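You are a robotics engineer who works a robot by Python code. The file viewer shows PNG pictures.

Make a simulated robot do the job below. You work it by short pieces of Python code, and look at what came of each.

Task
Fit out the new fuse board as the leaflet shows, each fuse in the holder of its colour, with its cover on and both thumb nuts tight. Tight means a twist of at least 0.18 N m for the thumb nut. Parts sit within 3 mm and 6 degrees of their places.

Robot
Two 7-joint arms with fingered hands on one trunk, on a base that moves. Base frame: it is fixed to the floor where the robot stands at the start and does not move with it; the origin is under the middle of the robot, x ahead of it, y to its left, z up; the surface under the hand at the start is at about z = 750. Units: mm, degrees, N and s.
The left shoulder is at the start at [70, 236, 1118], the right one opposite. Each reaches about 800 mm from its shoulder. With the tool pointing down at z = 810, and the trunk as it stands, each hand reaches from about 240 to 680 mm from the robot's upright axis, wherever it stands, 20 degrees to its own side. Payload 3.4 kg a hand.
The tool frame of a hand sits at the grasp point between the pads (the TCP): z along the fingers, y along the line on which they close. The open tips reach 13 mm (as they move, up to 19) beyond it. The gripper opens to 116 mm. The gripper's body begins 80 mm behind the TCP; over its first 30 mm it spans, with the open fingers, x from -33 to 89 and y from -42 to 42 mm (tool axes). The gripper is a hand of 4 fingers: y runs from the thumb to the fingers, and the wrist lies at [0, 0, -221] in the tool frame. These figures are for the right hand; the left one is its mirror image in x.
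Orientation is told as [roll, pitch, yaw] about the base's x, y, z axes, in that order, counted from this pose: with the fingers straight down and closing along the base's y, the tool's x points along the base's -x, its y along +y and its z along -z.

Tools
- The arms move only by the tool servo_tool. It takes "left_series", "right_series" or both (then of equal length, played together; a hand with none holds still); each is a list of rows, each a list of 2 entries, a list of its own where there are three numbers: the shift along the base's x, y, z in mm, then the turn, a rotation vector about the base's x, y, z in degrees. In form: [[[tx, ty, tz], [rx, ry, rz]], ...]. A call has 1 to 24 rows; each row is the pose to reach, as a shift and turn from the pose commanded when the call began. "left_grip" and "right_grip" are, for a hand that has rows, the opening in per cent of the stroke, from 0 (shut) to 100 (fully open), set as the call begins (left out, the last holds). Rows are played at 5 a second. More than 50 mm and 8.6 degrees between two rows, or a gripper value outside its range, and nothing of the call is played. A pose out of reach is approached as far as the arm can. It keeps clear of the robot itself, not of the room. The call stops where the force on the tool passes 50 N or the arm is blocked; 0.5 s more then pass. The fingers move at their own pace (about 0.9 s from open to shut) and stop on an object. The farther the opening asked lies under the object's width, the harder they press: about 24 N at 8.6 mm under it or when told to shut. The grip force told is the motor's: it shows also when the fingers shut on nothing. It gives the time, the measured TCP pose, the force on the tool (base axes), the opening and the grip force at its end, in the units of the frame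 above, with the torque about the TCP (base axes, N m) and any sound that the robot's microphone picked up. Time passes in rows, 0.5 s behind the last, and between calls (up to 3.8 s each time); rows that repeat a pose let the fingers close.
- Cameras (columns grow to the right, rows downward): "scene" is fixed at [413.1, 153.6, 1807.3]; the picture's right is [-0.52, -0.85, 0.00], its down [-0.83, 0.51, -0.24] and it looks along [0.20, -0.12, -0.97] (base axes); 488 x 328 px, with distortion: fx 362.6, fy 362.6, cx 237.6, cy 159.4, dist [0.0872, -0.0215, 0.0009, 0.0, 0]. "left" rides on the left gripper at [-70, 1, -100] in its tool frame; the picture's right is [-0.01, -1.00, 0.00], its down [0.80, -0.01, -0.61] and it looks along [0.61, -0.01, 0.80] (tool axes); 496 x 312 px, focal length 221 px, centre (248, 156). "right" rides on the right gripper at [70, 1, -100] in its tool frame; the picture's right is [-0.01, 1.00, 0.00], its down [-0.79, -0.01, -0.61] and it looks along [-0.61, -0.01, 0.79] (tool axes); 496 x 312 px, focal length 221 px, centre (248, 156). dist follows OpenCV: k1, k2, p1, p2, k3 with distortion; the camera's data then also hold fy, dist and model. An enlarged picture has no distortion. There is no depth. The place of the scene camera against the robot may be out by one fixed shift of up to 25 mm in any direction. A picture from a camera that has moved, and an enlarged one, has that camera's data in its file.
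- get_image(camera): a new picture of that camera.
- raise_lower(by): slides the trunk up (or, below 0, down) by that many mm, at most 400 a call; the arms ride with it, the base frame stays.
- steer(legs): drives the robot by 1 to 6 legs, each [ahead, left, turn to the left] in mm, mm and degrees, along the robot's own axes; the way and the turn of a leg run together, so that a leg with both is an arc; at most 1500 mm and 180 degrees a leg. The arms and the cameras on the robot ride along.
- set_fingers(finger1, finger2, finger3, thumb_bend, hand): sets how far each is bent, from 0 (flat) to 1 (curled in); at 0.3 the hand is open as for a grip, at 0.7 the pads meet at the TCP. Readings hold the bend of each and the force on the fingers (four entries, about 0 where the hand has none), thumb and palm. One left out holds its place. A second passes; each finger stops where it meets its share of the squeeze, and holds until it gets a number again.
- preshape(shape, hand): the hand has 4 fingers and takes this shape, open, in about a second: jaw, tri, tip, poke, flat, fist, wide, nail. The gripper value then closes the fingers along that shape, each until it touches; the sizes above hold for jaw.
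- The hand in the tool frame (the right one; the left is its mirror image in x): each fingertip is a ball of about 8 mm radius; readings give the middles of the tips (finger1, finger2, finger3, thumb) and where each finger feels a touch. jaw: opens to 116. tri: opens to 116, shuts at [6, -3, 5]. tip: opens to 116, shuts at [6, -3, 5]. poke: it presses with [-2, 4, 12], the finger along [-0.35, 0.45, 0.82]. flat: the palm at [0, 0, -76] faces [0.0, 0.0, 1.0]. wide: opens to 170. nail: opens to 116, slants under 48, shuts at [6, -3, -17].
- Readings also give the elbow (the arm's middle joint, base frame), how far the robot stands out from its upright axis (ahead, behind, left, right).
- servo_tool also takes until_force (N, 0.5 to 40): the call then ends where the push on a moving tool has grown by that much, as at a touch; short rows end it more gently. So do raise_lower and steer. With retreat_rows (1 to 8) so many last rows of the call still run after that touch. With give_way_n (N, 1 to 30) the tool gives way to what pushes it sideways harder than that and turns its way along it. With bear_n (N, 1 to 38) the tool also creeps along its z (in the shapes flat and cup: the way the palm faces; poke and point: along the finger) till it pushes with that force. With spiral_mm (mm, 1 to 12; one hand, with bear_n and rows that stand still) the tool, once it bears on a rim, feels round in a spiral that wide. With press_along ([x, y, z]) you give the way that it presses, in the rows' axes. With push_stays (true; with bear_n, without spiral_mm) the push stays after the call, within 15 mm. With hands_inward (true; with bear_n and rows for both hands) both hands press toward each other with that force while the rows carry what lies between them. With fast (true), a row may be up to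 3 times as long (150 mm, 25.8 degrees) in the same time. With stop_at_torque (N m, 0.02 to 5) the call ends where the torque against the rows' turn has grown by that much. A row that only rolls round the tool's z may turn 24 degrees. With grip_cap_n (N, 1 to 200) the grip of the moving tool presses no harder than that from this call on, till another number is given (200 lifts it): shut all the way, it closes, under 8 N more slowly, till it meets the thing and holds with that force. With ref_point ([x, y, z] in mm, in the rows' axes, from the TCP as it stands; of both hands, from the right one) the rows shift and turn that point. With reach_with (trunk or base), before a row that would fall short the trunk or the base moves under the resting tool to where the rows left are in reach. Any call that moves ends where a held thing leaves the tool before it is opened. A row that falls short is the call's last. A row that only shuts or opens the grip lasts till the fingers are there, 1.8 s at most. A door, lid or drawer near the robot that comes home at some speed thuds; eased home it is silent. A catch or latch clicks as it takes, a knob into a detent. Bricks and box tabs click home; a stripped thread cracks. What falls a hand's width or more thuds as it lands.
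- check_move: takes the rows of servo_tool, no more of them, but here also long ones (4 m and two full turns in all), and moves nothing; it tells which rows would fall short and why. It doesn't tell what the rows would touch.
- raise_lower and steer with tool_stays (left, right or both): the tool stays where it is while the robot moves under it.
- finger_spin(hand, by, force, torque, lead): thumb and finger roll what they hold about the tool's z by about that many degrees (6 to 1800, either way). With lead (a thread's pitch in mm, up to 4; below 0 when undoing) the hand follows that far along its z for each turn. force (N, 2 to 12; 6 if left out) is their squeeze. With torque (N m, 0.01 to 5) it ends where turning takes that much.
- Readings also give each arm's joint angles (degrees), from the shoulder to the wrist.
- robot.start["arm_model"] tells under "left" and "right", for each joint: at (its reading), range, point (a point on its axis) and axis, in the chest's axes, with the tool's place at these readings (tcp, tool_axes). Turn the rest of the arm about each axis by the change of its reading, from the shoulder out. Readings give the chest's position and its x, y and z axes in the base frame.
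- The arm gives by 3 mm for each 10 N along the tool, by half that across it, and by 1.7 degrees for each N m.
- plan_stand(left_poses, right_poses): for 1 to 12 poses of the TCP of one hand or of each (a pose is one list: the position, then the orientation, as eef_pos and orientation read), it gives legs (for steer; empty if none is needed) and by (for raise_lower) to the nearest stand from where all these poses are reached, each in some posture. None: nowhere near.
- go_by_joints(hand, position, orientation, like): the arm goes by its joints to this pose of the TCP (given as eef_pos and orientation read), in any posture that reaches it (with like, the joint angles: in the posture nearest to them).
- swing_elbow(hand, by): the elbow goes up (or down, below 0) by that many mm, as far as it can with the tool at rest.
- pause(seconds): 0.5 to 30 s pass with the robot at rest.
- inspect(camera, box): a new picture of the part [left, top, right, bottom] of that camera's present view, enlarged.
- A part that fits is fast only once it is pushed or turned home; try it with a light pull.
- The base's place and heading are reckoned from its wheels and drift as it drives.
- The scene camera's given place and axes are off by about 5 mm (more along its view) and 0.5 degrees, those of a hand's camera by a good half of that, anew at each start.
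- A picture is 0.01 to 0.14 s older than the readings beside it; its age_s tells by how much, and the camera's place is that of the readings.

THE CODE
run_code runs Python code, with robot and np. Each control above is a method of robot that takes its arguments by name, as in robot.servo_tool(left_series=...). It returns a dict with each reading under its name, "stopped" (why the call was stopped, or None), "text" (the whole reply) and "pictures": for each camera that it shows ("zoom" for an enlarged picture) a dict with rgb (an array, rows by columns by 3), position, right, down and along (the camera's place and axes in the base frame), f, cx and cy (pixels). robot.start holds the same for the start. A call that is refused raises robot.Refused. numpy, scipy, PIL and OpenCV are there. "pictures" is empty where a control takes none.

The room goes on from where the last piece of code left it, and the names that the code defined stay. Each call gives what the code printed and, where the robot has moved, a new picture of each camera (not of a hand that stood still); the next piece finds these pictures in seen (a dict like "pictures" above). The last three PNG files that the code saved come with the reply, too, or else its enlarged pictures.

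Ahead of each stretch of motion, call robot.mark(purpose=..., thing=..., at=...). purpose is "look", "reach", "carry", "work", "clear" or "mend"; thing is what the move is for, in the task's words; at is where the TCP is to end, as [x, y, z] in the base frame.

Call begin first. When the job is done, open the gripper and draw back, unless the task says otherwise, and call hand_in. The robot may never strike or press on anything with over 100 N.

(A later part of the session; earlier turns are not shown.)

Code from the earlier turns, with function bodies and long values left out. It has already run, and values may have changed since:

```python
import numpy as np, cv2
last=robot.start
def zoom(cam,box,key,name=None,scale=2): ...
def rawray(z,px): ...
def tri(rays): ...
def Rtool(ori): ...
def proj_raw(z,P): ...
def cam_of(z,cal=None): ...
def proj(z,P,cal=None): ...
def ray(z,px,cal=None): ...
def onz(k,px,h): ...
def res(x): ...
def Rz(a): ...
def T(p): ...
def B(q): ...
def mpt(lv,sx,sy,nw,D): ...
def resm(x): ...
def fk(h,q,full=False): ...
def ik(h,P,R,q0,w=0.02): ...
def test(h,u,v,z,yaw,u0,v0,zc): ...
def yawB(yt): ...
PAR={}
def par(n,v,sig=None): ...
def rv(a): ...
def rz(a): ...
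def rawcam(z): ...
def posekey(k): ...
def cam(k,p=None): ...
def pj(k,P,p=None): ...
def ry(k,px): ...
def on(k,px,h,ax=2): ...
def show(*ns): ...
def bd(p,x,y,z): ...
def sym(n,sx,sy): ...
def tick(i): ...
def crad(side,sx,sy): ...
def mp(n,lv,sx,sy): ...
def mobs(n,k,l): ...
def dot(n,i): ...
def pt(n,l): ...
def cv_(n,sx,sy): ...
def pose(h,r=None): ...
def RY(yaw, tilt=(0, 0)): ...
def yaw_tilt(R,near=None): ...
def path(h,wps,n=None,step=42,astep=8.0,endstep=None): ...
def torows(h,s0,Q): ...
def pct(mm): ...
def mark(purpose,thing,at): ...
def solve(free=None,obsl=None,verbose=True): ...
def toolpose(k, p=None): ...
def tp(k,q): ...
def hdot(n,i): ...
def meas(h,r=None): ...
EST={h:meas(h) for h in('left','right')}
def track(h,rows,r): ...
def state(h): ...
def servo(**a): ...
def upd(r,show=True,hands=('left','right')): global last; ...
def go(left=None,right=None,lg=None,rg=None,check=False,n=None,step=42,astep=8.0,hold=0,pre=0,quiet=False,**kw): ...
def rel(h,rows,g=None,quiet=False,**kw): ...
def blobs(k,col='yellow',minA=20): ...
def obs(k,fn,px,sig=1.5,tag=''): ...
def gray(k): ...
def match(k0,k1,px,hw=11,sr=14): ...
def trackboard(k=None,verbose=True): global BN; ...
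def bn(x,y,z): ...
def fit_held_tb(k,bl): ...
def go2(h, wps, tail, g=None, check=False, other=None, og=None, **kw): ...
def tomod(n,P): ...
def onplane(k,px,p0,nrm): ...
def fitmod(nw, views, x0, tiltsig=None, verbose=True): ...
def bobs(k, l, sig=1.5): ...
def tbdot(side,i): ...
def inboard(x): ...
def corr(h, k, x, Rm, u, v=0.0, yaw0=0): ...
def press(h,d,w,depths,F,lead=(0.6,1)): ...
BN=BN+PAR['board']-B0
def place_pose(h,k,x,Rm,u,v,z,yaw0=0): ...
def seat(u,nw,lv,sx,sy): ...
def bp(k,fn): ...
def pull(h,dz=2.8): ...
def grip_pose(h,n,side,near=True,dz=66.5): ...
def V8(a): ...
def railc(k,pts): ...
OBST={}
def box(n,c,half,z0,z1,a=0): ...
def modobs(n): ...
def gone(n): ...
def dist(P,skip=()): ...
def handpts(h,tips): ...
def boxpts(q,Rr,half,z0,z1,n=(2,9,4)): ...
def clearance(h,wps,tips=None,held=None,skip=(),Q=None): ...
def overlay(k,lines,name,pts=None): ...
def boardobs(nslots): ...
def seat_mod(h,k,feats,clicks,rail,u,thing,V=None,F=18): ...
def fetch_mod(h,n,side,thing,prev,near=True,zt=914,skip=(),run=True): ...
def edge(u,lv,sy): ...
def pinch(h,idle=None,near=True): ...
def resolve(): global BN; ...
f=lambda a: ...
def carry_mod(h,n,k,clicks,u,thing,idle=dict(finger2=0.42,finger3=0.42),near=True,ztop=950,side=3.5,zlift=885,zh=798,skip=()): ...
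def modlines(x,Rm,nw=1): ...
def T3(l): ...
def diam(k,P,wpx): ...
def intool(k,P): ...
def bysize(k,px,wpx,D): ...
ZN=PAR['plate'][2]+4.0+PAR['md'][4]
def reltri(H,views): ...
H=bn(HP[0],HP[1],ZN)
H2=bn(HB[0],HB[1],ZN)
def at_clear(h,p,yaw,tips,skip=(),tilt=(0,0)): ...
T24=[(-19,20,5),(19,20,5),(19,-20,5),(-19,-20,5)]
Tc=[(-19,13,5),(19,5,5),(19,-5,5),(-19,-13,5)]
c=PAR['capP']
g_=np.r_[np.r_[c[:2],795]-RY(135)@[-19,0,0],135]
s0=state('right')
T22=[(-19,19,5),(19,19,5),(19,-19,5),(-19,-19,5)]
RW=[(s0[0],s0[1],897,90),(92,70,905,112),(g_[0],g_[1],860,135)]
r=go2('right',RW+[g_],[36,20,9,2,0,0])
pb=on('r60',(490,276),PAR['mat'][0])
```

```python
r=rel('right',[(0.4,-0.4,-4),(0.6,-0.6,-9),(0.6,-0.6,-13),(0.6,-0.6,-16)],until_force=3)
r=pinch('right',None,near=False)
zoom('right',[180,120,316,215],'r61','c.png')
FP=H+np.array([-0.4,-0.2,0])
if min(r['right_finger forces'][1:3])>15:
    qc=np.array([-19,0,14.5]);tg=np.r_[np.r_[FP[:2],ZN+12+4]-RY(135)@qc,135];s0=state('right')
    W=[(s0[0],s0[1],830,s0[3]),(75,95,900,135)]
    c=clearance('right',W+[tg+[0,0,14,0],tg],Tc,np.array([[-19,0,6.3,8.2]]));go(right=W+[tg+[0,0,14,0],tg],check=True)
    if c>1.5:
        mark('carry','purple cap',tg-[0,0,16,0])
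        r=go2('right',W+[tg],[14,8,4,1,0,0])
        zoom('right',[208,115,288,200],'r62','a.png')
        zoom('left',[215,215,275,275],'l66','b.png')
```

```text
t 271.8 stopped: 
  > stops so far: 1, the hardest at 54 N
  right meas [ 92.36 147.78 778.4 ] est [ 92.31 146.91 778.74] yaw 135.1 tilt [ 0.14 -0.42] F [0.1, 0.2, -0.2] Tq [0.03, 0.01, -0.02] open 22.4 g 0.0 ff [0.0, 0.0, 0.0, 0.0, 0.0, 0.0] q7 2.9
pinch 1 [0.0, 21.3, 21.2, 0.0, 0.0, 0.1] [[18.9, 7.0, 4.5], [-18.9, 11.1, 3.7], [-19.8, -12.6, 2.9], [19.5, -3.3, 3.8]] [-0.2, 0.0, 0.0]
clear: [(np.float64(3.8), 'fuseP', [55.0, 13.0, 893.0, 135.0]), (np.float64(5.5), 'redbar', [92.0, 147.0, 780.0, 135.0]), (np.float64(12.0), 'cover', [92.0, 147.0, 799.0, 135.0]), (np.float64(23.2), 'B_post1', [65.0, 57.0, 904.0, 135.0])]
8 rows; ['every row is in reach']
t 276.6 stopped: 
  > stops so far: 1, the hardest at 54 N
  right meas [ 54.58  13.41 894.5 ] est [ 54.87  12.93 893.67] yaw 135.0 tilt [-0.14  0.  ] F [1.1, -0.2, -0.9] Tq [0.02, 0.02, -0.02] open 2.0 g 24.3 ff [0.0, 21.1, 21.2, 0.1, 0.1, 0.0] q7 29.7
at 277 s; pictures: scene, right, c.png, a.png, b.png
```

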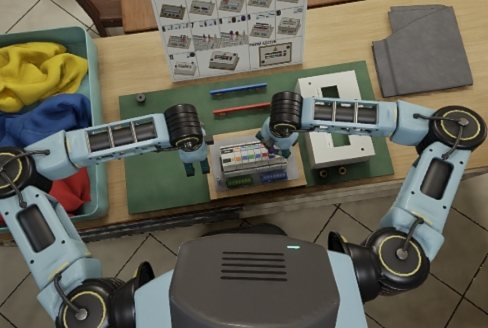

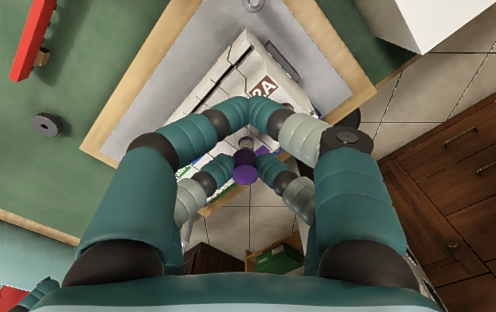

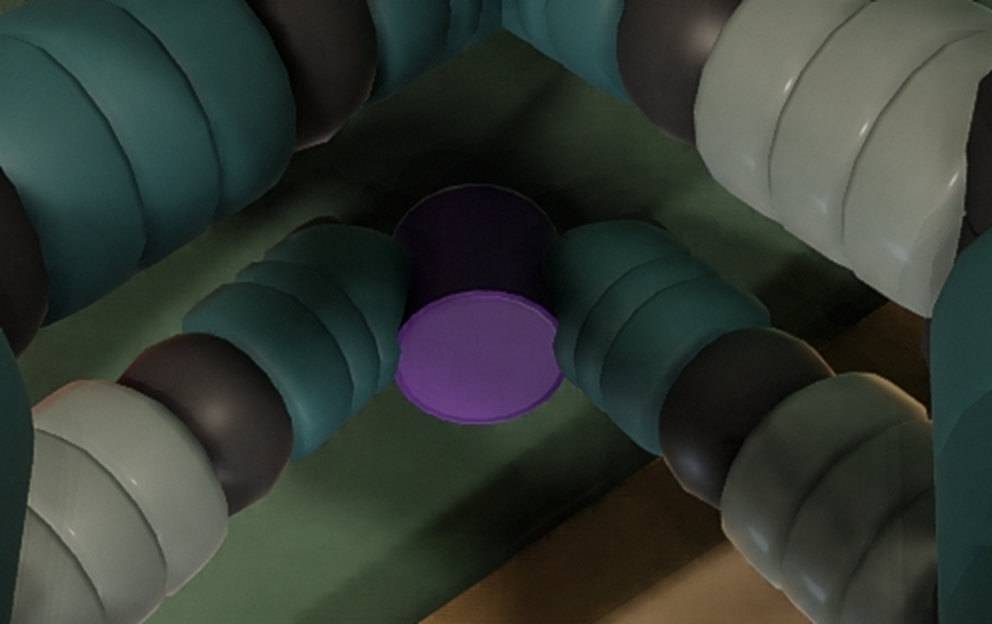

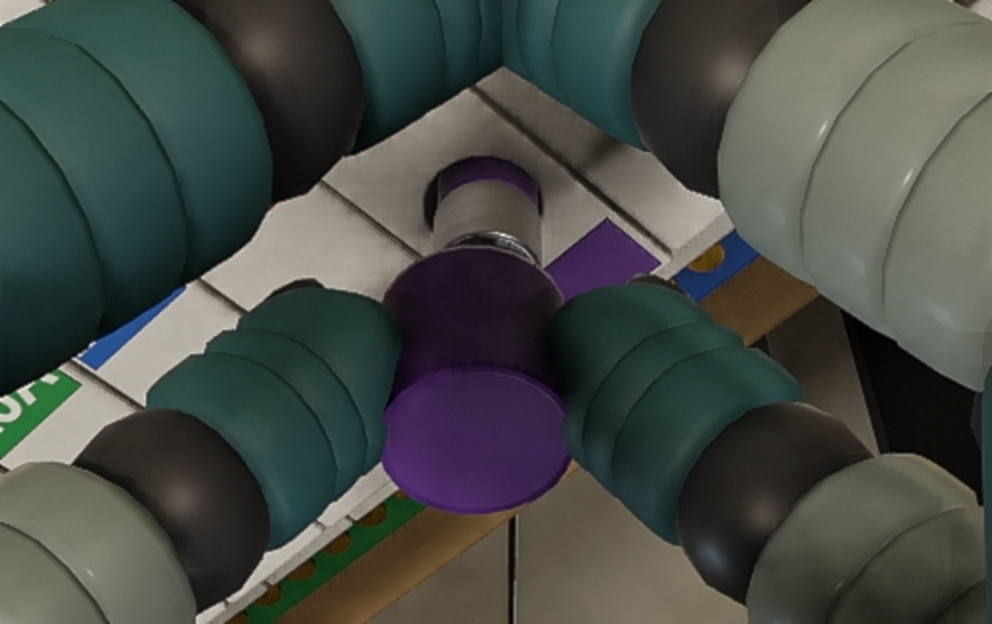

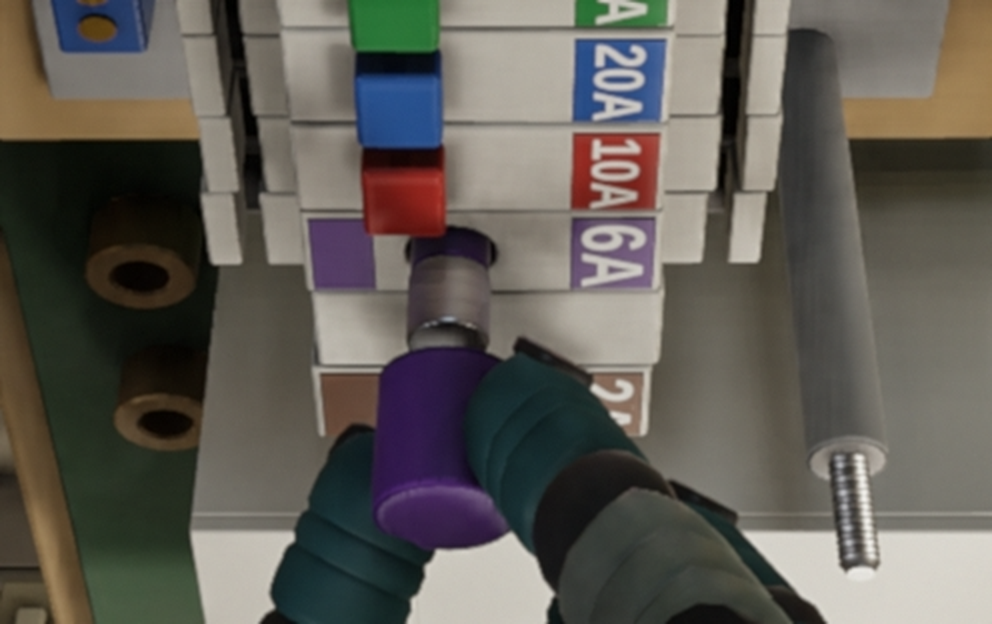

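```python
Ft=np.r_[FP[:2],ZN+12]
db,e=reltri(Ft,[('r62',(488,274),(475,317)),('l66',(448,341),(445.5,382))]);print('rim',db,e)
dt,e=reltri(Ft,[('r62',(488,274),(478,440)),('l66',(448,341),(442,514))]);print('top',dt,e)
dh,e=reltri(Ft,[('r62',(488,274),(484,204)),('l66',(448,341),(451,251))]);print('hole',dh,e)
```

```text
rim [-1.16  0.13  5.71] [0.3 0.3]
top [-1.08 -0.1  21.49] [0.06 0.06]
hole [ -0.49   0.11 -11.71] [0.02 0.02]
at 277 s; pictures: none, as the robot has not moved
```

```python
mark('work','purple cap',EST['right'][0]+[0.9,-0.1,-17.4])
r=press('right',np.array([0.9,-0.1,0]),np.zeros(3),[0.5,1.5,3.5,5.5,8,11,14,16.5,18.5,20.5,22.5,24.5,26.5],14)
zoom('right',[208,115,288,200],'r63','a.png')
zoom('left',[215,215,275,275],'l67','b.png')
```

```text
t 279.7 stopped: stopped in row 13 (right hand): the force on the tool changed by as much as was asked; the commanded pose now lies on the row's line, as far along as 
  > heard: snap
  > stops so far: 1, the hardest at 54 N
  right meas [ 55.53  12.73 876.4 ] est [ 55.77  12.83 876.4 ] yaw 134.9 tilt [-0.14  0.  ] F [0.7, -0.5, 2.1] Tq [-0.04, 0.04, -0.05] open 2.1 g 23.9 ff [0.1, 22.6, 24.0, 0.1, 0.1, 0.0] q7 29.6
at 280 s; pictures: scene, right, a.png, b.png
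```

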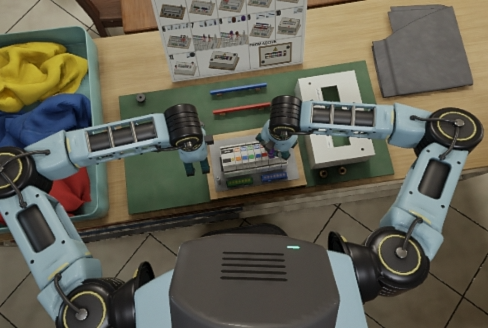

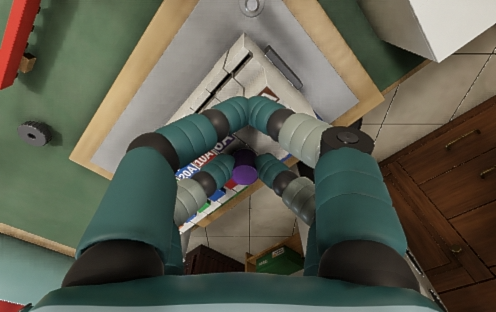

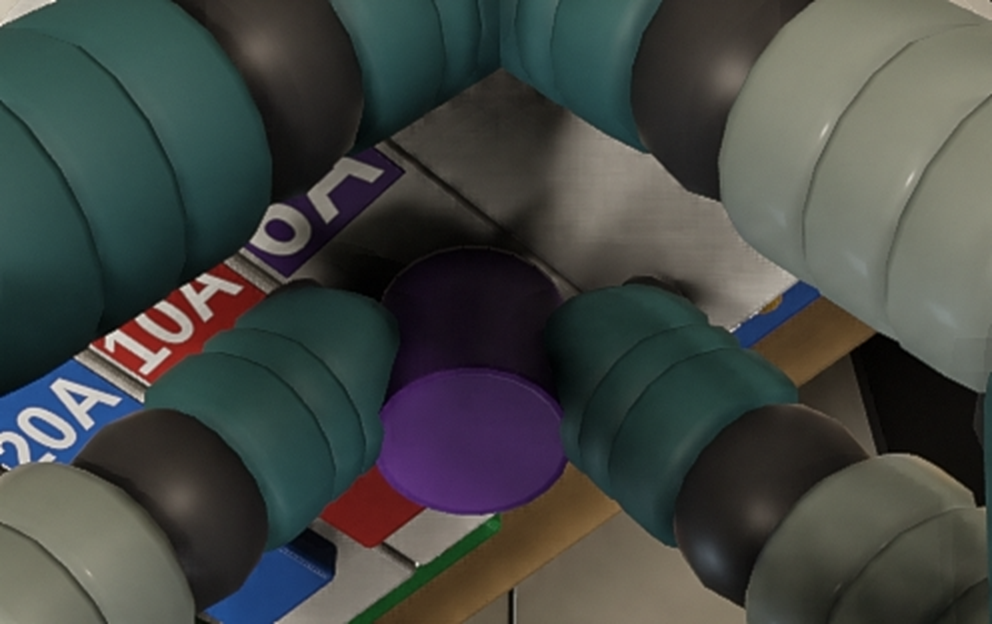

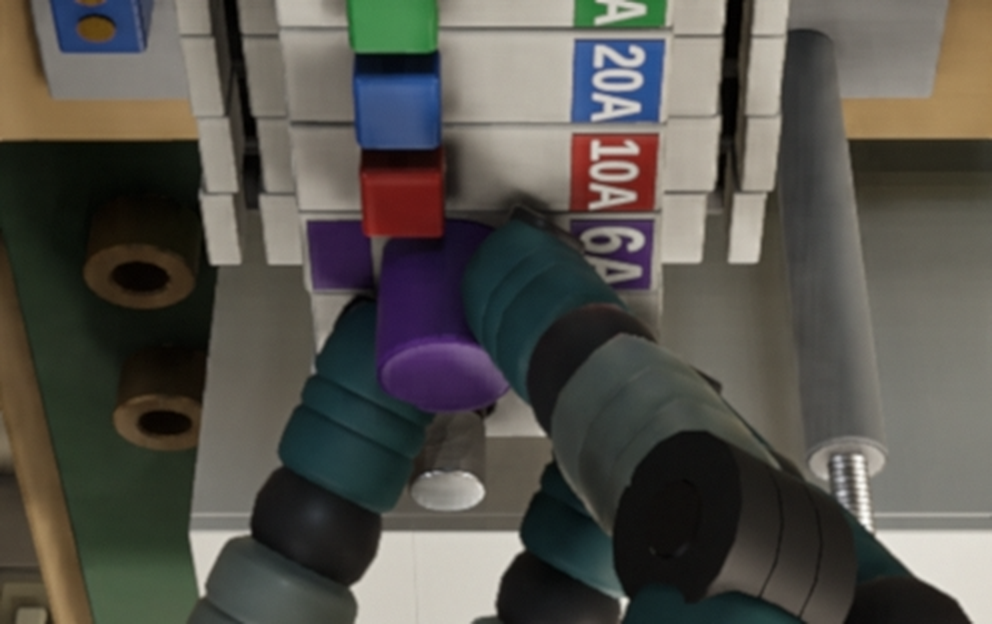

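```python
pull('right',2.8)
box('fuseP',bn(45,-4,0),(8.2,8.2),860,879)
c=PAR['capB'];g_=np.r_[np.r_[c[:2],794]-RY(90)@[-19,0,0],90];s0=state('right')
RW=[(s0[0],s0[1],902,135),(200,25,905,118),(g_[0]-8,g_[1],880,92)]
clearance('right',RW+[g_+[0,0,40,0],g_],T22,skip=('fuseP','B_nose2'));go(right=RW+[g_],check=True)
mark('clear','purple cap',(s0[0],s0[1],902))
r=rel('right',[(0,0,-0.8)],g=20,quiet=True)
mark('reach','brown cap',g_-[0,0,16,0])
r=go2('right',RW+[g_],[40,22,10,3,0,0])
print(r['right_fingertips'])
zoom('right',[170,90,326,205],'r64','a.png')
zoom('left',[215,215,275,275],'l68','b.png')
```

```text
t 280.4 stopped: 
  > stops so far: 1, the hardest at 54 N
  right meas [ 55.8   12.85 876.9 ] est [ 55.78  12.83 878.51] yaw 134.9 tilt [-0.21 -0.07] F [2.3, -0.3, -5.7] Tq [-0.09, 0.0, -0.05] open 2.1 g 23.9 ff [0.0, 21.6, 23.2, 0.0, 0.0, 0.0] q7 29.6
clear: [(np.float64(-0.6), 'fuseB', [56.0, 13.0, 882.0, 135.0]), (np.float64(19.1), 'B_post1', [108.0, 17.0, 904.0, 129.0]), (np.float64(31.5), 'cover', [390.0, 41.0, 794.0, 90.0])]
12 rows; ['every row is in reach']
t 286.3 stopped: 
  > stops so far: 1, the hardest at 54 N
  right meas [390.76  39.7  794.  ] est [390.28  40.68 794.  ] yaw 90.0 tilt [-0.1 -0.1] F [0.3, 0.3, 0.8] Tq [0.03, 0.0, 0.0] open 20.6 g 0.1 ff [0.0, 0.1, 0.1, 0.0, 0.0, 0.0] q7 13.2
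[[18.6, 17.4, 5.1], [-18.6, 17.7, 4.6], [-18.8, -18.3, 4.3], [18.4, -17.7, 4.1]]
at 286 s; pictures: scene, right, a.png, b.png
```

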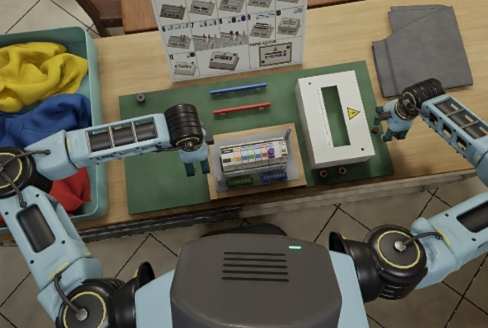

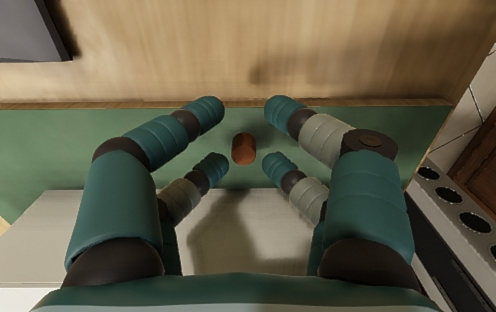

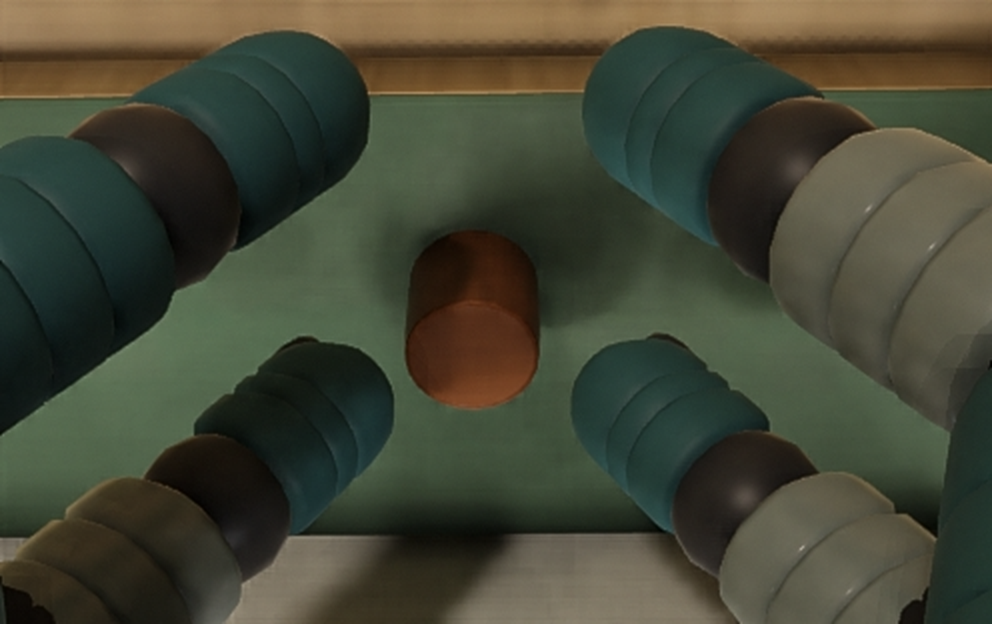

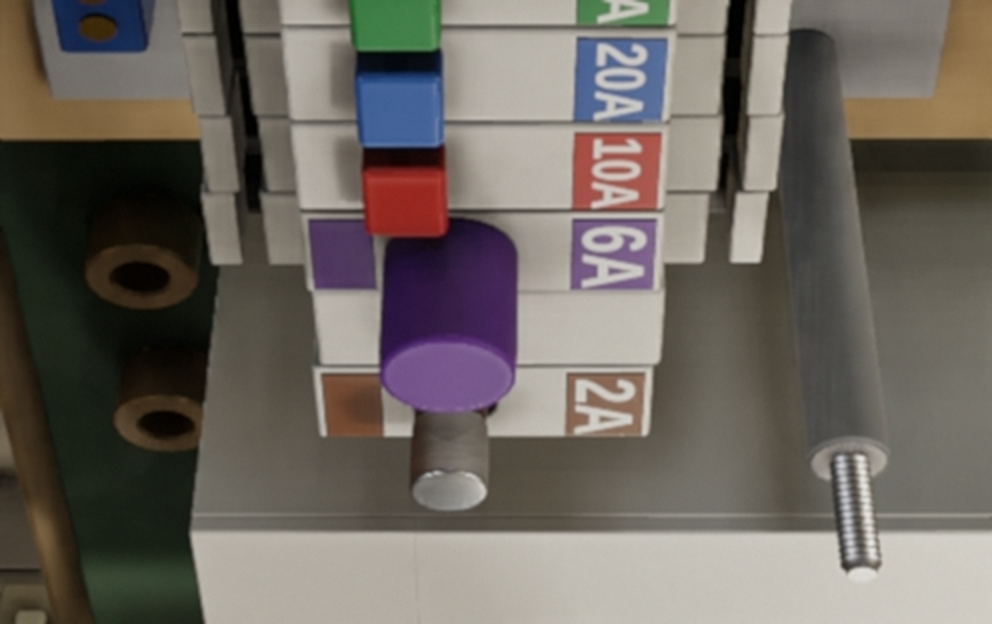

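```python
qq=intool('r64',bysize('r64',(472,355),134,16.42));print(qq,intool('r64',on('r64',(472,355),776.9)))
dz=-(min(qq[2],16.5)-0.8)
r=rel('right',[(-0.2,1.2,-1.5),(-0.3,1.5,-5),(-0.3,1.5,-9),(-0.3,1.5,-12.5),(-0.3,1.5,dz)],until_force=3)
r=pinch('right',None,near=False)
FB=H2+np.array([0,-0.3,0])
if min(r['right_finger forces'][1:3])>15:
    tg=np.r_[np.r_[FB[:2]+[0.4,0],ZN+12+3]-RY(90)@qc,90];s0=state('right')
    W=[(s0[0],s0[1],855,s0[3]),(280,25,895,90),(150,3,908,90)]
    c=clearance('right',W+[tg+[0,0,14,0],tg],Tc,np.array([[-19,0,6.3,8.2]]));go(right=W+[tg+[0,0,14,0],tg],check=True)
    if c>1.5:
        mark('carry','brown cap',tg-[0,0,16,0])
        r=go2('right',W+[tg],[14,8,4,1,0,0])
        zoom('right',[208,115,288,200],'r65','a.png')
        zoom('left',[215,215,275,275],'l69','b.png')
```

```text
[-19.13  -1.47  14.85] [-19.21  -1.48  14.94]
t 287.7 stopped: 
  > stops so far: 1, the hardest at 54 N
  right meas [390.47  40.89 778.9 ] est [390.12  41.79 779.64] yaw 90.0 tilt [-0.1  0. ] F [-0.4, 0.1, 0.3] Tq [0.0, -0.03, 0.02] open 20.6 g 0.1 ff [0.0, 0.0, 0.0, 0.0, 0.0, 0.0] q7 12.8
pinch 0 [0.0, 20.7, 20.7, 0.1, 0.0, 0.0] [[19.3, 3.4, 4.5], [-19.0, 12.5, 4.4], [-19.7, -13.3, 4.2], [17.5, -4.3, 3.3]] [-0.4, 0.3, -0.5]
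clear: [(np.float64(2.8), 'fuseB', [97.0, -1.0, 892.0, 90.0]), (np.float64(26.3), 'cover', [351.0, 36.0, 880.0, 90.0]), (np.float64(39.5), 'B_post1', [144.0, 2.0, 908.0, 90.0])]
11 rows; ['every row is in reach']
t 292.8 stopped: 
  > stops so far: 1, the hardest at 54 N
  right meas [ 96.54  -0.11 891.8 ] est [ 96.81  -0.7  892.16] yaw 90.0 tilt [ 0.2 -0. ] F [0.5, 0.4, -0.2] Tq [0.05, 0.03, 0.0] open 4.5 g 23.8 ff [0.0, 20.5, 20.6, 0.0, 0.1, 0.1] q7 70.7
at 293 s; pictures: scene, right, a.png, b.png
```

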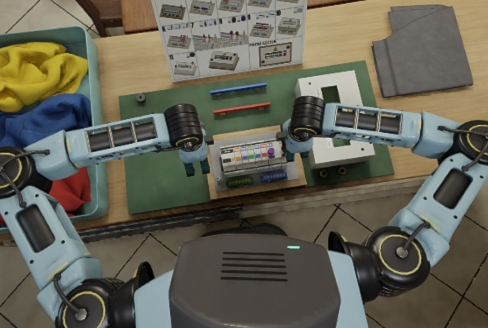

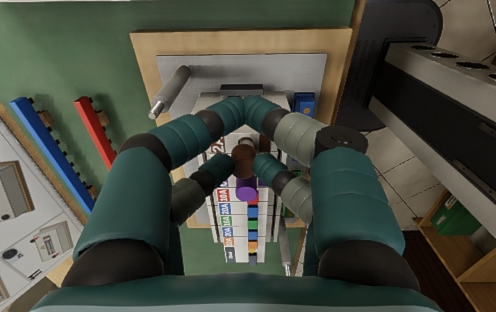

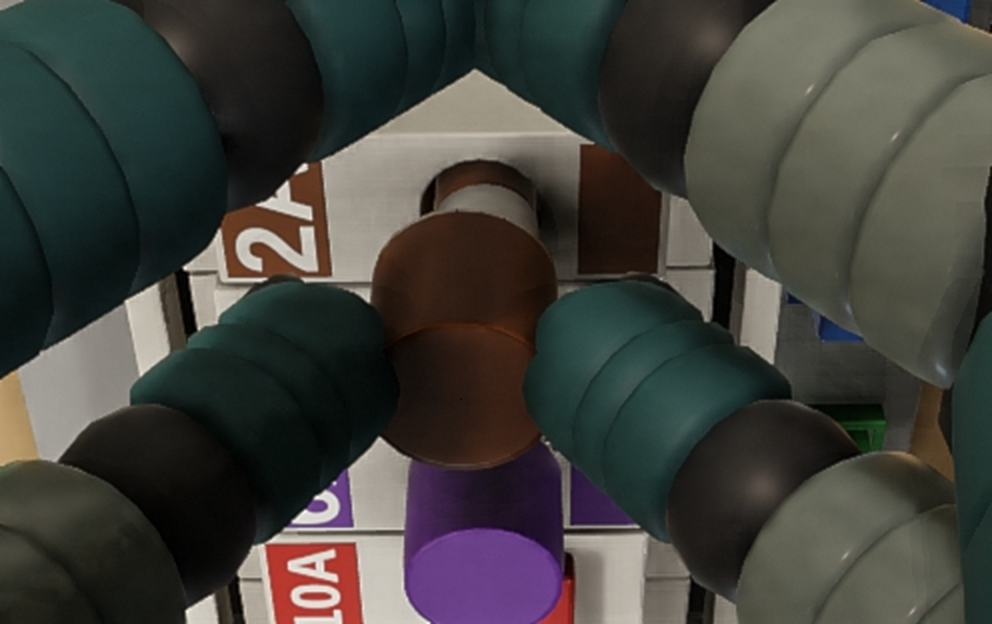

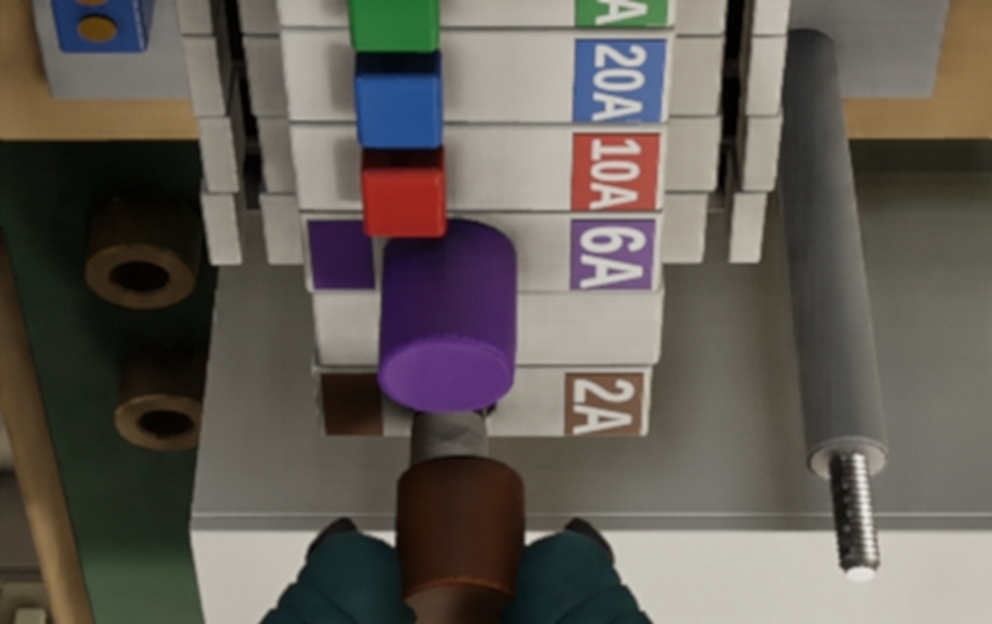

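```python
db,e=reltri(H2,[('r65',(480,209),(464.5,284)),('l69',(452,400),(460.5,487))]);print('rim from hole',db,e)
df=np.array([-0.1,-0.5,12]);d=-(db-df);d[2]=0;d[:2]+=0.35*(0-df[:2]);print(d)
mark('work','brown cap',EST['right'][0]+d-[0,0,db[2]])
r=press('right',d,np.zeros(3),[-0.8,-0.8,0.5,2.5,5,8,11,13,15,17,19,21,23],14)
zoom('right',[208,115,288,200],'r66','a.png')
zoom('left',[215,215,275,275],'l70','b.png')
if 'snap' in r['text']:pull('right',2.5)
```

```text
rim from hole [-0.12  1.33 11.91] [0.05 0.05]
[ 0.05 -1.66  0.  ]
t 296.2 stopped: stopped in row 13 (right hand): the force on the tool changed by as much as was asked; the commanded pose now lies on the row's line, as far along as 
  > heard: snap
  > stops so far: 1, the hardest at 54 N
  right meas [ 96.2   -2.86 877.3 ] est [ 96.87  -2.36 877.3 ] yaw 90.0 tilt [0.3 0.3] F [-0.8, 1.0, 2.8] Tq [0.03, -0.05, 0.02] open 4.9 g 24.4 ff [0.0, 24.5, 23.4, 0.1, 0.0, 0.0] q7 70.4
t 297.1 stopped: 
  > stops so far: 1, the hardest at 54 N
  right meas [ 97.23  -2.21 878.3 ] est [ 96.97  -2.31 879.35] yaw 90.1 tilt [0.3 0.2] F [-0.7, 0.4, -2.2] Tq [-0.08, 0.0, 0.04] open 4.8 g 24.2 ff [0.0, 23.3, 22.9, 0.0, 0.0, 0.0] q7 70.5
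at 297 s; pictures: scene, right, a.png, b.png
```

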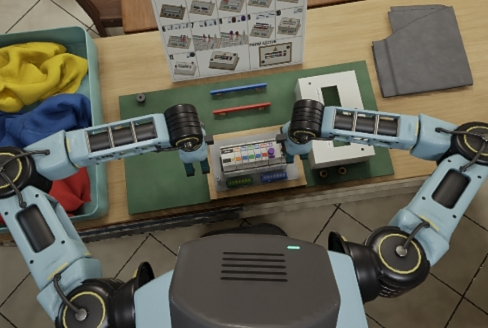

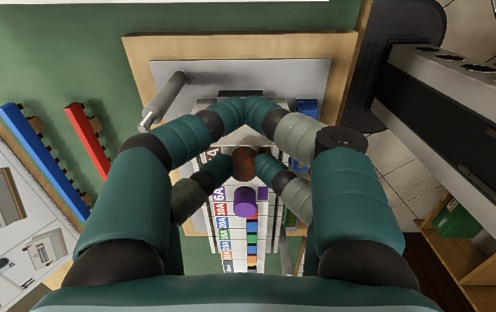

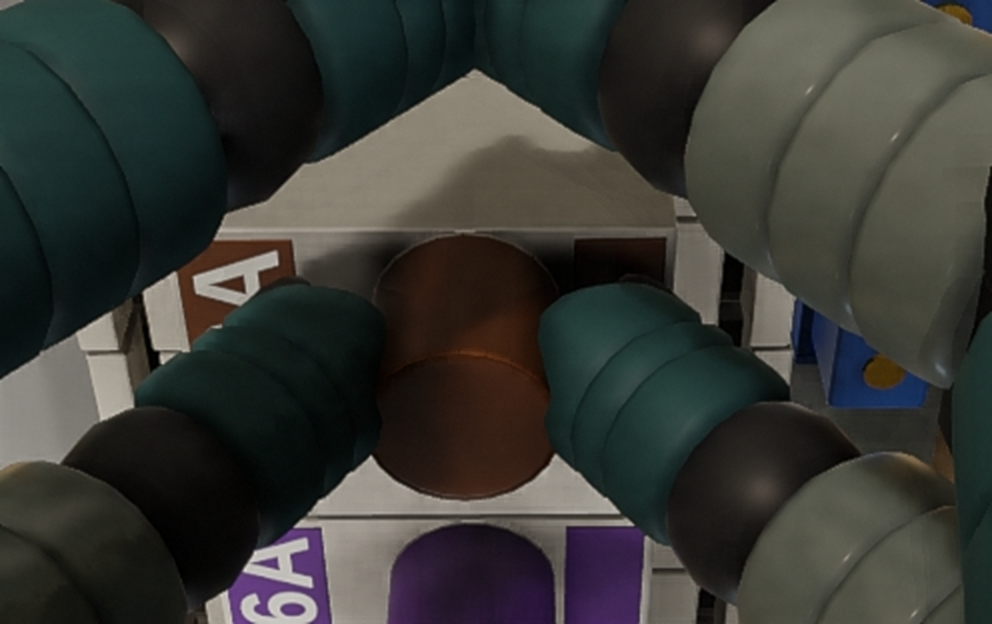

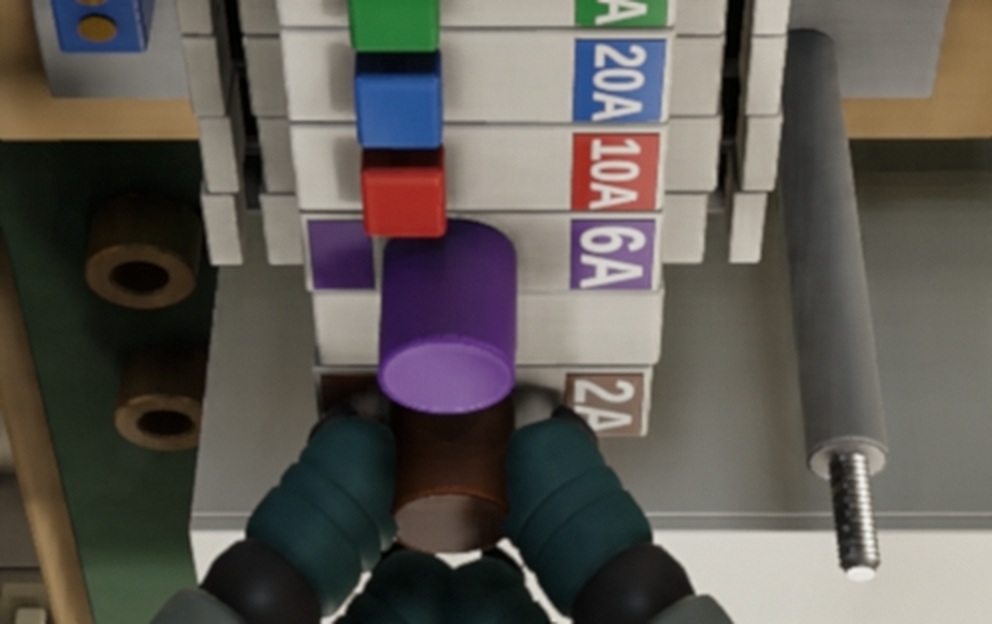

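```python
box('fuseB',bn(81,-4.2,0),(8.2,8.2),860,879)
g_=np.array([51+19,169.6,803,90.]);s0=state('right')
RW=[(s0[0],s0[1],903,90),(78,90,905,90),(g_[0],g_[1],862,90)]
T20=[(-19,17.5,5),(19,17.5,5),(19,-17.5,5),(-19,-17.5,5)]
c=clearance('right',RW+[g_],T20,skip=('fuseB','B_nose2'));go(right=RW+[g_],check=True)
mark('clear','brown cap',(s0[0],s0[1],903))
r=rel('right',[(0,0,-0.8)],g=21,quiet=True)
mark('reach','red busbar',g_-[0,0,15.5,0])
r=go2('right',RW+[g_],[36,20,9,2,0,0])
print(r['right_fingertips'])
zoom('right',[170,80,326,270],'r70','a.png')
zoom('left',[190,110,306,270],'l71','b.png')
zoom('scene',[205,95,275,130],'s_rb','c.png');trackboard()
```

```text
clear: [(np.float64(9.8), 'redbar', [70.0, 170.0, 803.0, 90.0]), (np.float64(18.7), 'B_post1', [89.0, 34.0, 905.0, 90.0]), (np.float64(20.4), 'fuseP', [97.0, -2.0, 885.0, 90.0])]
8 rows; ['every row is in reach']
t 301.4 stopped: 
  > stops so far: 1, the hardest at 54 N
  right meas [ 69.78 168.88 802.2 ] est [ 69.94 169.38 802.76] yaw 90.1 tilt [-0.3 -0.1] F [-0.4, 0.8, 0.6] Tq [-0.02, 0.03, 0.01] open 21.3 g 0.0 ff [0.1, 0.1, 0.0, 0.1, 0.0, 0.0] q7 45.7
[[19.0, 18.5, 4.1], [-19.0, 19.0, 5.8], [-18.8, -19.0, 3.8], [18.3, -18.1, 4.9]]
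board now [-3.64  3.12  0.34] n 3 res 0.42
at 301 s; pictures: scene, right, a.png, b.png, c.png
```

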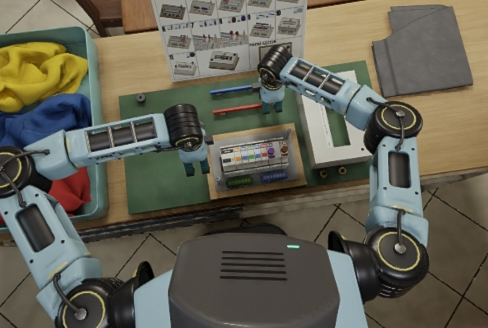

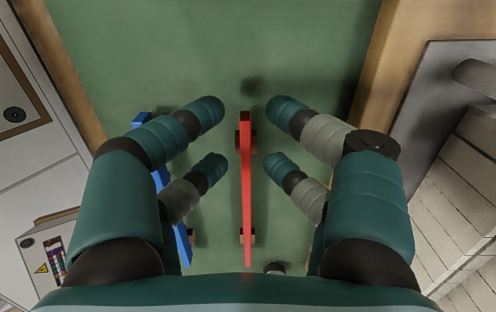

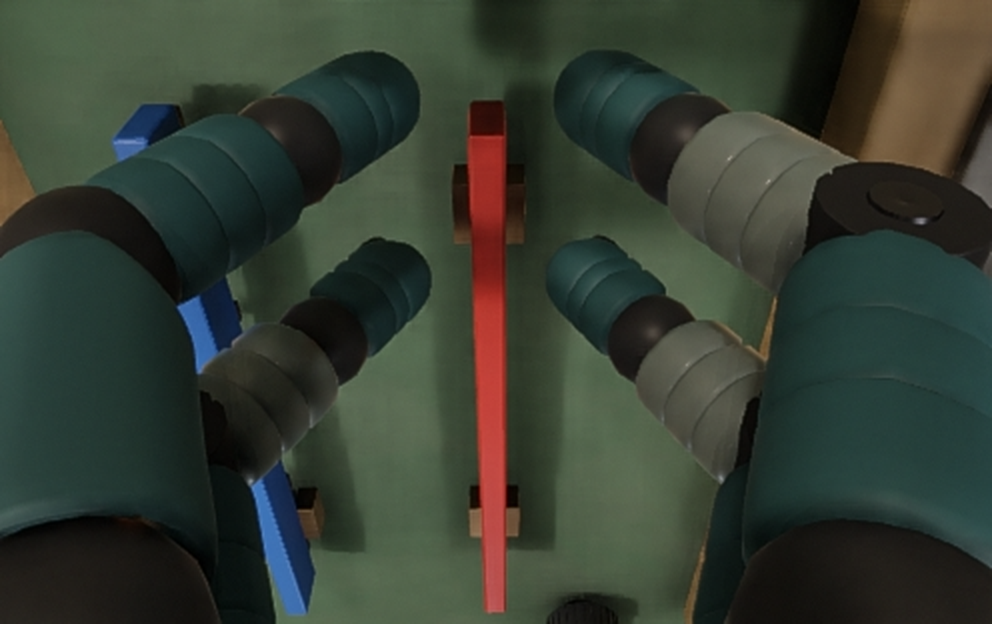

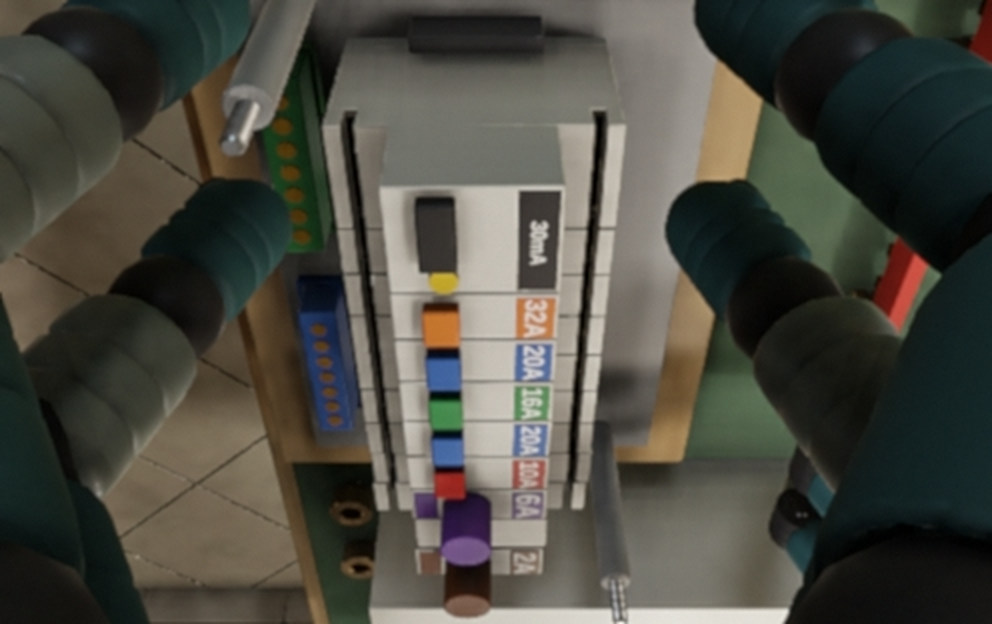

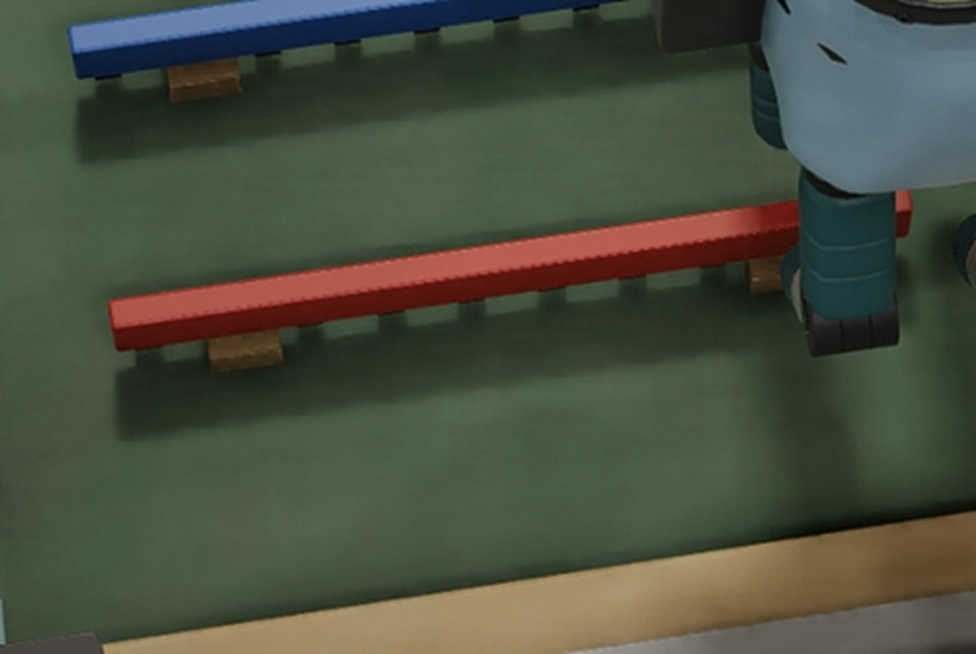

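```python
print(state('right'),state('left'))
print(EST)
print(list(OBST.keys()))
```

```text
[ 69.94 169.38 802.76  90.02  -0.09  -0.03] [-149.89    2.79  929.61   90.02   -0.03   -0.09]
{'left': (array([-149.89,    2.79,  929.61]), array([[ 1.,  0.,  0.],
       [ 0., -1., -0.],
       [ 0.,  0., -1.]])), 'right': (array([ 69.94, 169.38, 802.76]), array([[ 1.,  0.,  0.],
       [ 0., -1., -0.],
       [ 0.,  0., -1.]]))}
['cover', 'basket', 'leaf', 'B_plate', 'B_rail', 'B_tb', 'B_post-1', 'B_post1', 'B_mods', 'B_stop', 'B_nose2', 'B_lev', 'fuseP', 'redbar', 'bluebar', 'st_r-73', 'st_b-73', 'st_r48', 'st_b48', 'B_plate2', 'fuseB']
at 301 s; pictures: none, as the robot has not moved
```

```python
print(OBST)
print(last['right_fingertips'],last['left_fingertips'])
z=zoom('scene',[170,70,370,260],'sc_a','a.png')
z=zoom('right',[0,0,496,312],'r_a','b.png')
z=zoom('left',[0,0,496,312],'l_a','c.png')
```

```text
{'cover': (array([242.43,  82.73]), array([128.,  82.]), 763, 840, np.float64(-89.88055911484642)), 'basket': (array([-640.,  150.]), array([210., 280.]), 760, 850, 0), 'leaf': (array([-20., 380.]), array([200.,  30.]), 760, 1100, 0), 'B_plate': (array([-3.59,  3.08]), array([139.6,  94.3]), 760, 781.3, np.float64(0.3219595487106838)), 'B_rail': (array([-3.53,  3.15]), array([97. , 17.5]), np.float64(784.9635689189674), np.float64(792.5635689189675), np.float64(0.2613171076917264)), 'B_tb': (array([ -3.26, -56.85]), array([88., 10.]), np.float64(784.9635689189674), np.float64(803.9635689189674), np.float64(0.2613171076917264)), 'B_post-1': (array([-111.29,  -49.34]), array([6., 6.]), np.float64(784.9635689189674), np.float64(871.9635689189674), np.float64(0.2613171076917264)), 'B_post1': (array([104.23,  55.64]), array([6., 6.]), np.float64(784.9635689189674), np.float64(871.9635689189674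), np.float64(0.2613171076917264)), 'B_mods': (array([-3.53,  3.15]), array([90., 40.]), np.float64(784.9635689189674), np.float64(836.9635689189674), np.float64(0.2613171076917264)), 'B_stop': (array([90.97,  3.58]), array([ 3., 20.]), np.float64(784.9635689189674), np.float64(796.9635689189674), np.float64(0.2613171076917264)), 'B_nose2': (array([-3.59,  3.08]), array([90. , 22.5]), 785, 863, np.float64(0.3219595487106838)), 'B_lev': (array([-30.51, -10.07]), array([63. ,  5.5]), 785, 868.5, np.float64(0.3219595487106838)), 'fuseP': (array([41.42, -0.68]), array([8.2, 8.2]), 860, 879, 0), 'redbar': (array([-12.2, 169.6]), array([88.2,  3.4]), 763, 785.6, 0), 'bluebar': (array([-12.3, 233.8]), array([88.2,  3.4]), 763, 785.6, 0), 'st_r-73': (array([-73. , 169.6]), array([9., 9.]), 763, 772, 0), 'st_b-73': (array([-73. , 233.8]), array([9., 9.]), 763, 772, 0), 'st_r48': (array([ 48. , 169.6]), array([9., 9.]), 763, 772, 0), 'st_b48': (array([ 48. , 233.8]), array([9., 9.]), 763, 772, 0), 'B_plate2': (array([-3.59,  3.08]), array([122. ,  75.6]), 760, 785, np.float64(0.3219595487106838)), 'fuseB': (array([77.42, -0.68]), array([8.2, 8.2]), 860, 879, 0)}
[[19.0, 18.5, 4.1], [-19.0, 19.0, 5.8], [-18.8, -19.0, 3.8], [18.3, -18.1, 4.9]] [[-19.1, 37.2, 4.4], [19.2, 36.6, 4.8], [19.8, -36.7, 4.1], [-19.0, -36.1, 4.3]]
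at 301 s; pictures: a.png, b.png, c.png
```

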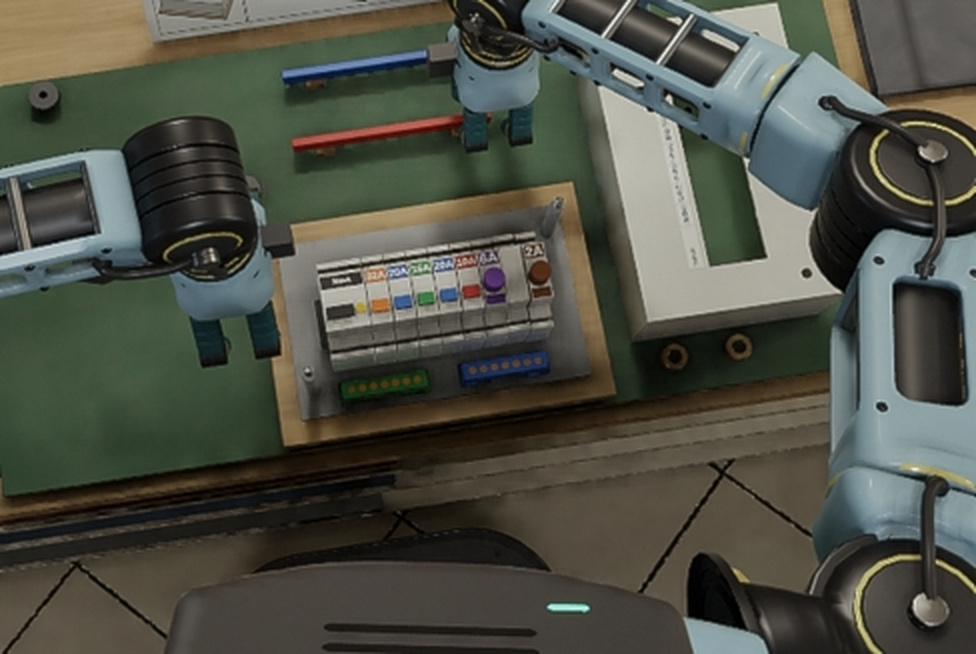

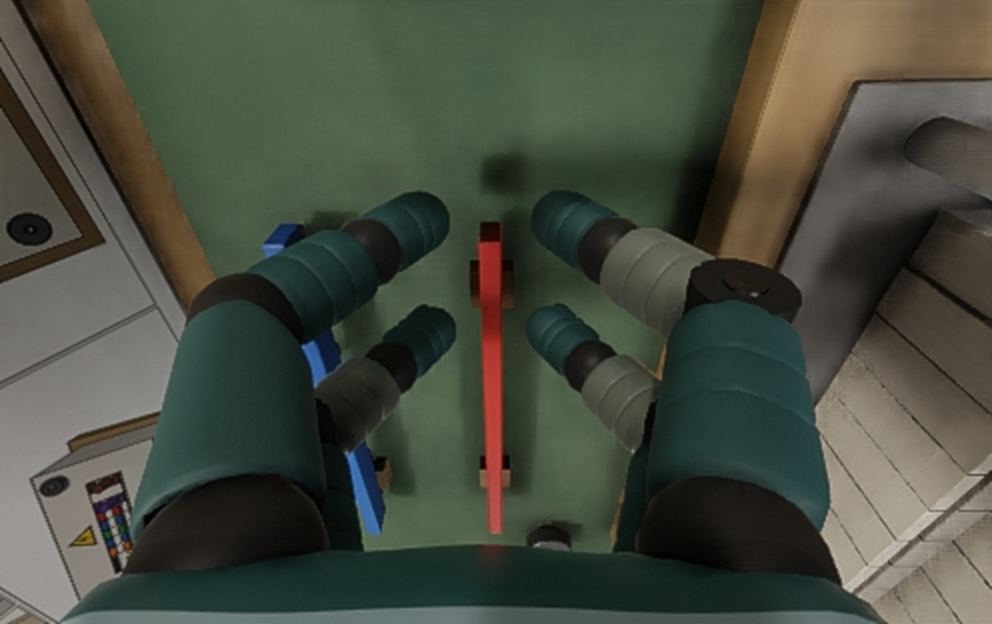

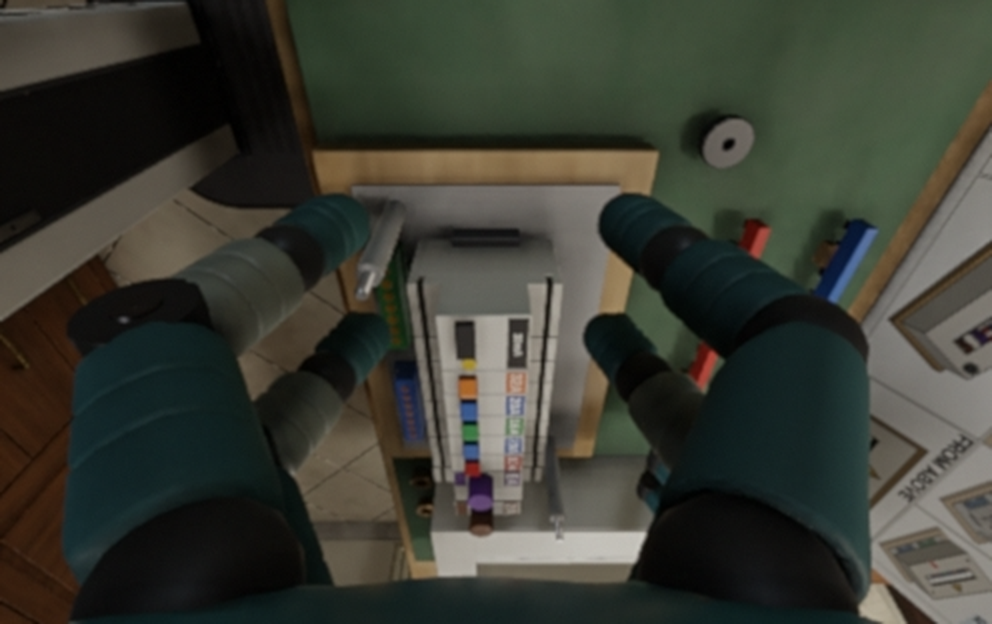

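```python
mark('reach','red busbar',(69.9,169.4,787.5))
r=rel('right',[(0,0,-6),(0,0,-11.5),(0,0,-14.5),(0,0,-15.3)],until_force=6)
if not r['stopped']:
    r=pinch('right',None,near=False)
    upd(r,hands=['right'])
z=zoom('right',[170,80,326,280],'r71','a.png')
```

```text
t 302.7 stopped: 
  > stops so far: 1, the hardest at 54 N
  right meas [ 69.68 169.37 787.1 ] est [ 69.86 169.38 787.35] yaw 90.1 tilt [-0.6 -0.4] F [0.2, 0.9, -0.2] Tq [-0.02, 0.02, -0.02] open 21.3 g 0.0 ff [0.0, 0.0, 0.0, 0.1, 0.1, 0.0] q7 45.0
pinch 1 [0.1, 21.5, 21.1, 0.0, 0.0, 0.1] [[18.0, 7.1, 4.1], [-18.9, 5.8, 3.3], [-19.0, -9.5, 3.5], [17.7, -2.3, 4.2]] [-0.8, -0.4, -0.3]
t 304.9 stopped: 
  > stops so far: 1, the hardest at 54 N
  right meas [ 69.67 169.15 787.1 ] est [ 69.8  169.31 787.25] yaw 90.1 tilt [-0.6 -0.4] F [-0.8, -0.4, -0.3] Tq [0.01, 0.02, 0.02] open 0.1 g 23.7 ff [0.1, 21.5, 21.1, 0.0, 0.0, 0.1] q7 45.0
at 305 s; pictures: scene, right, a.png
```

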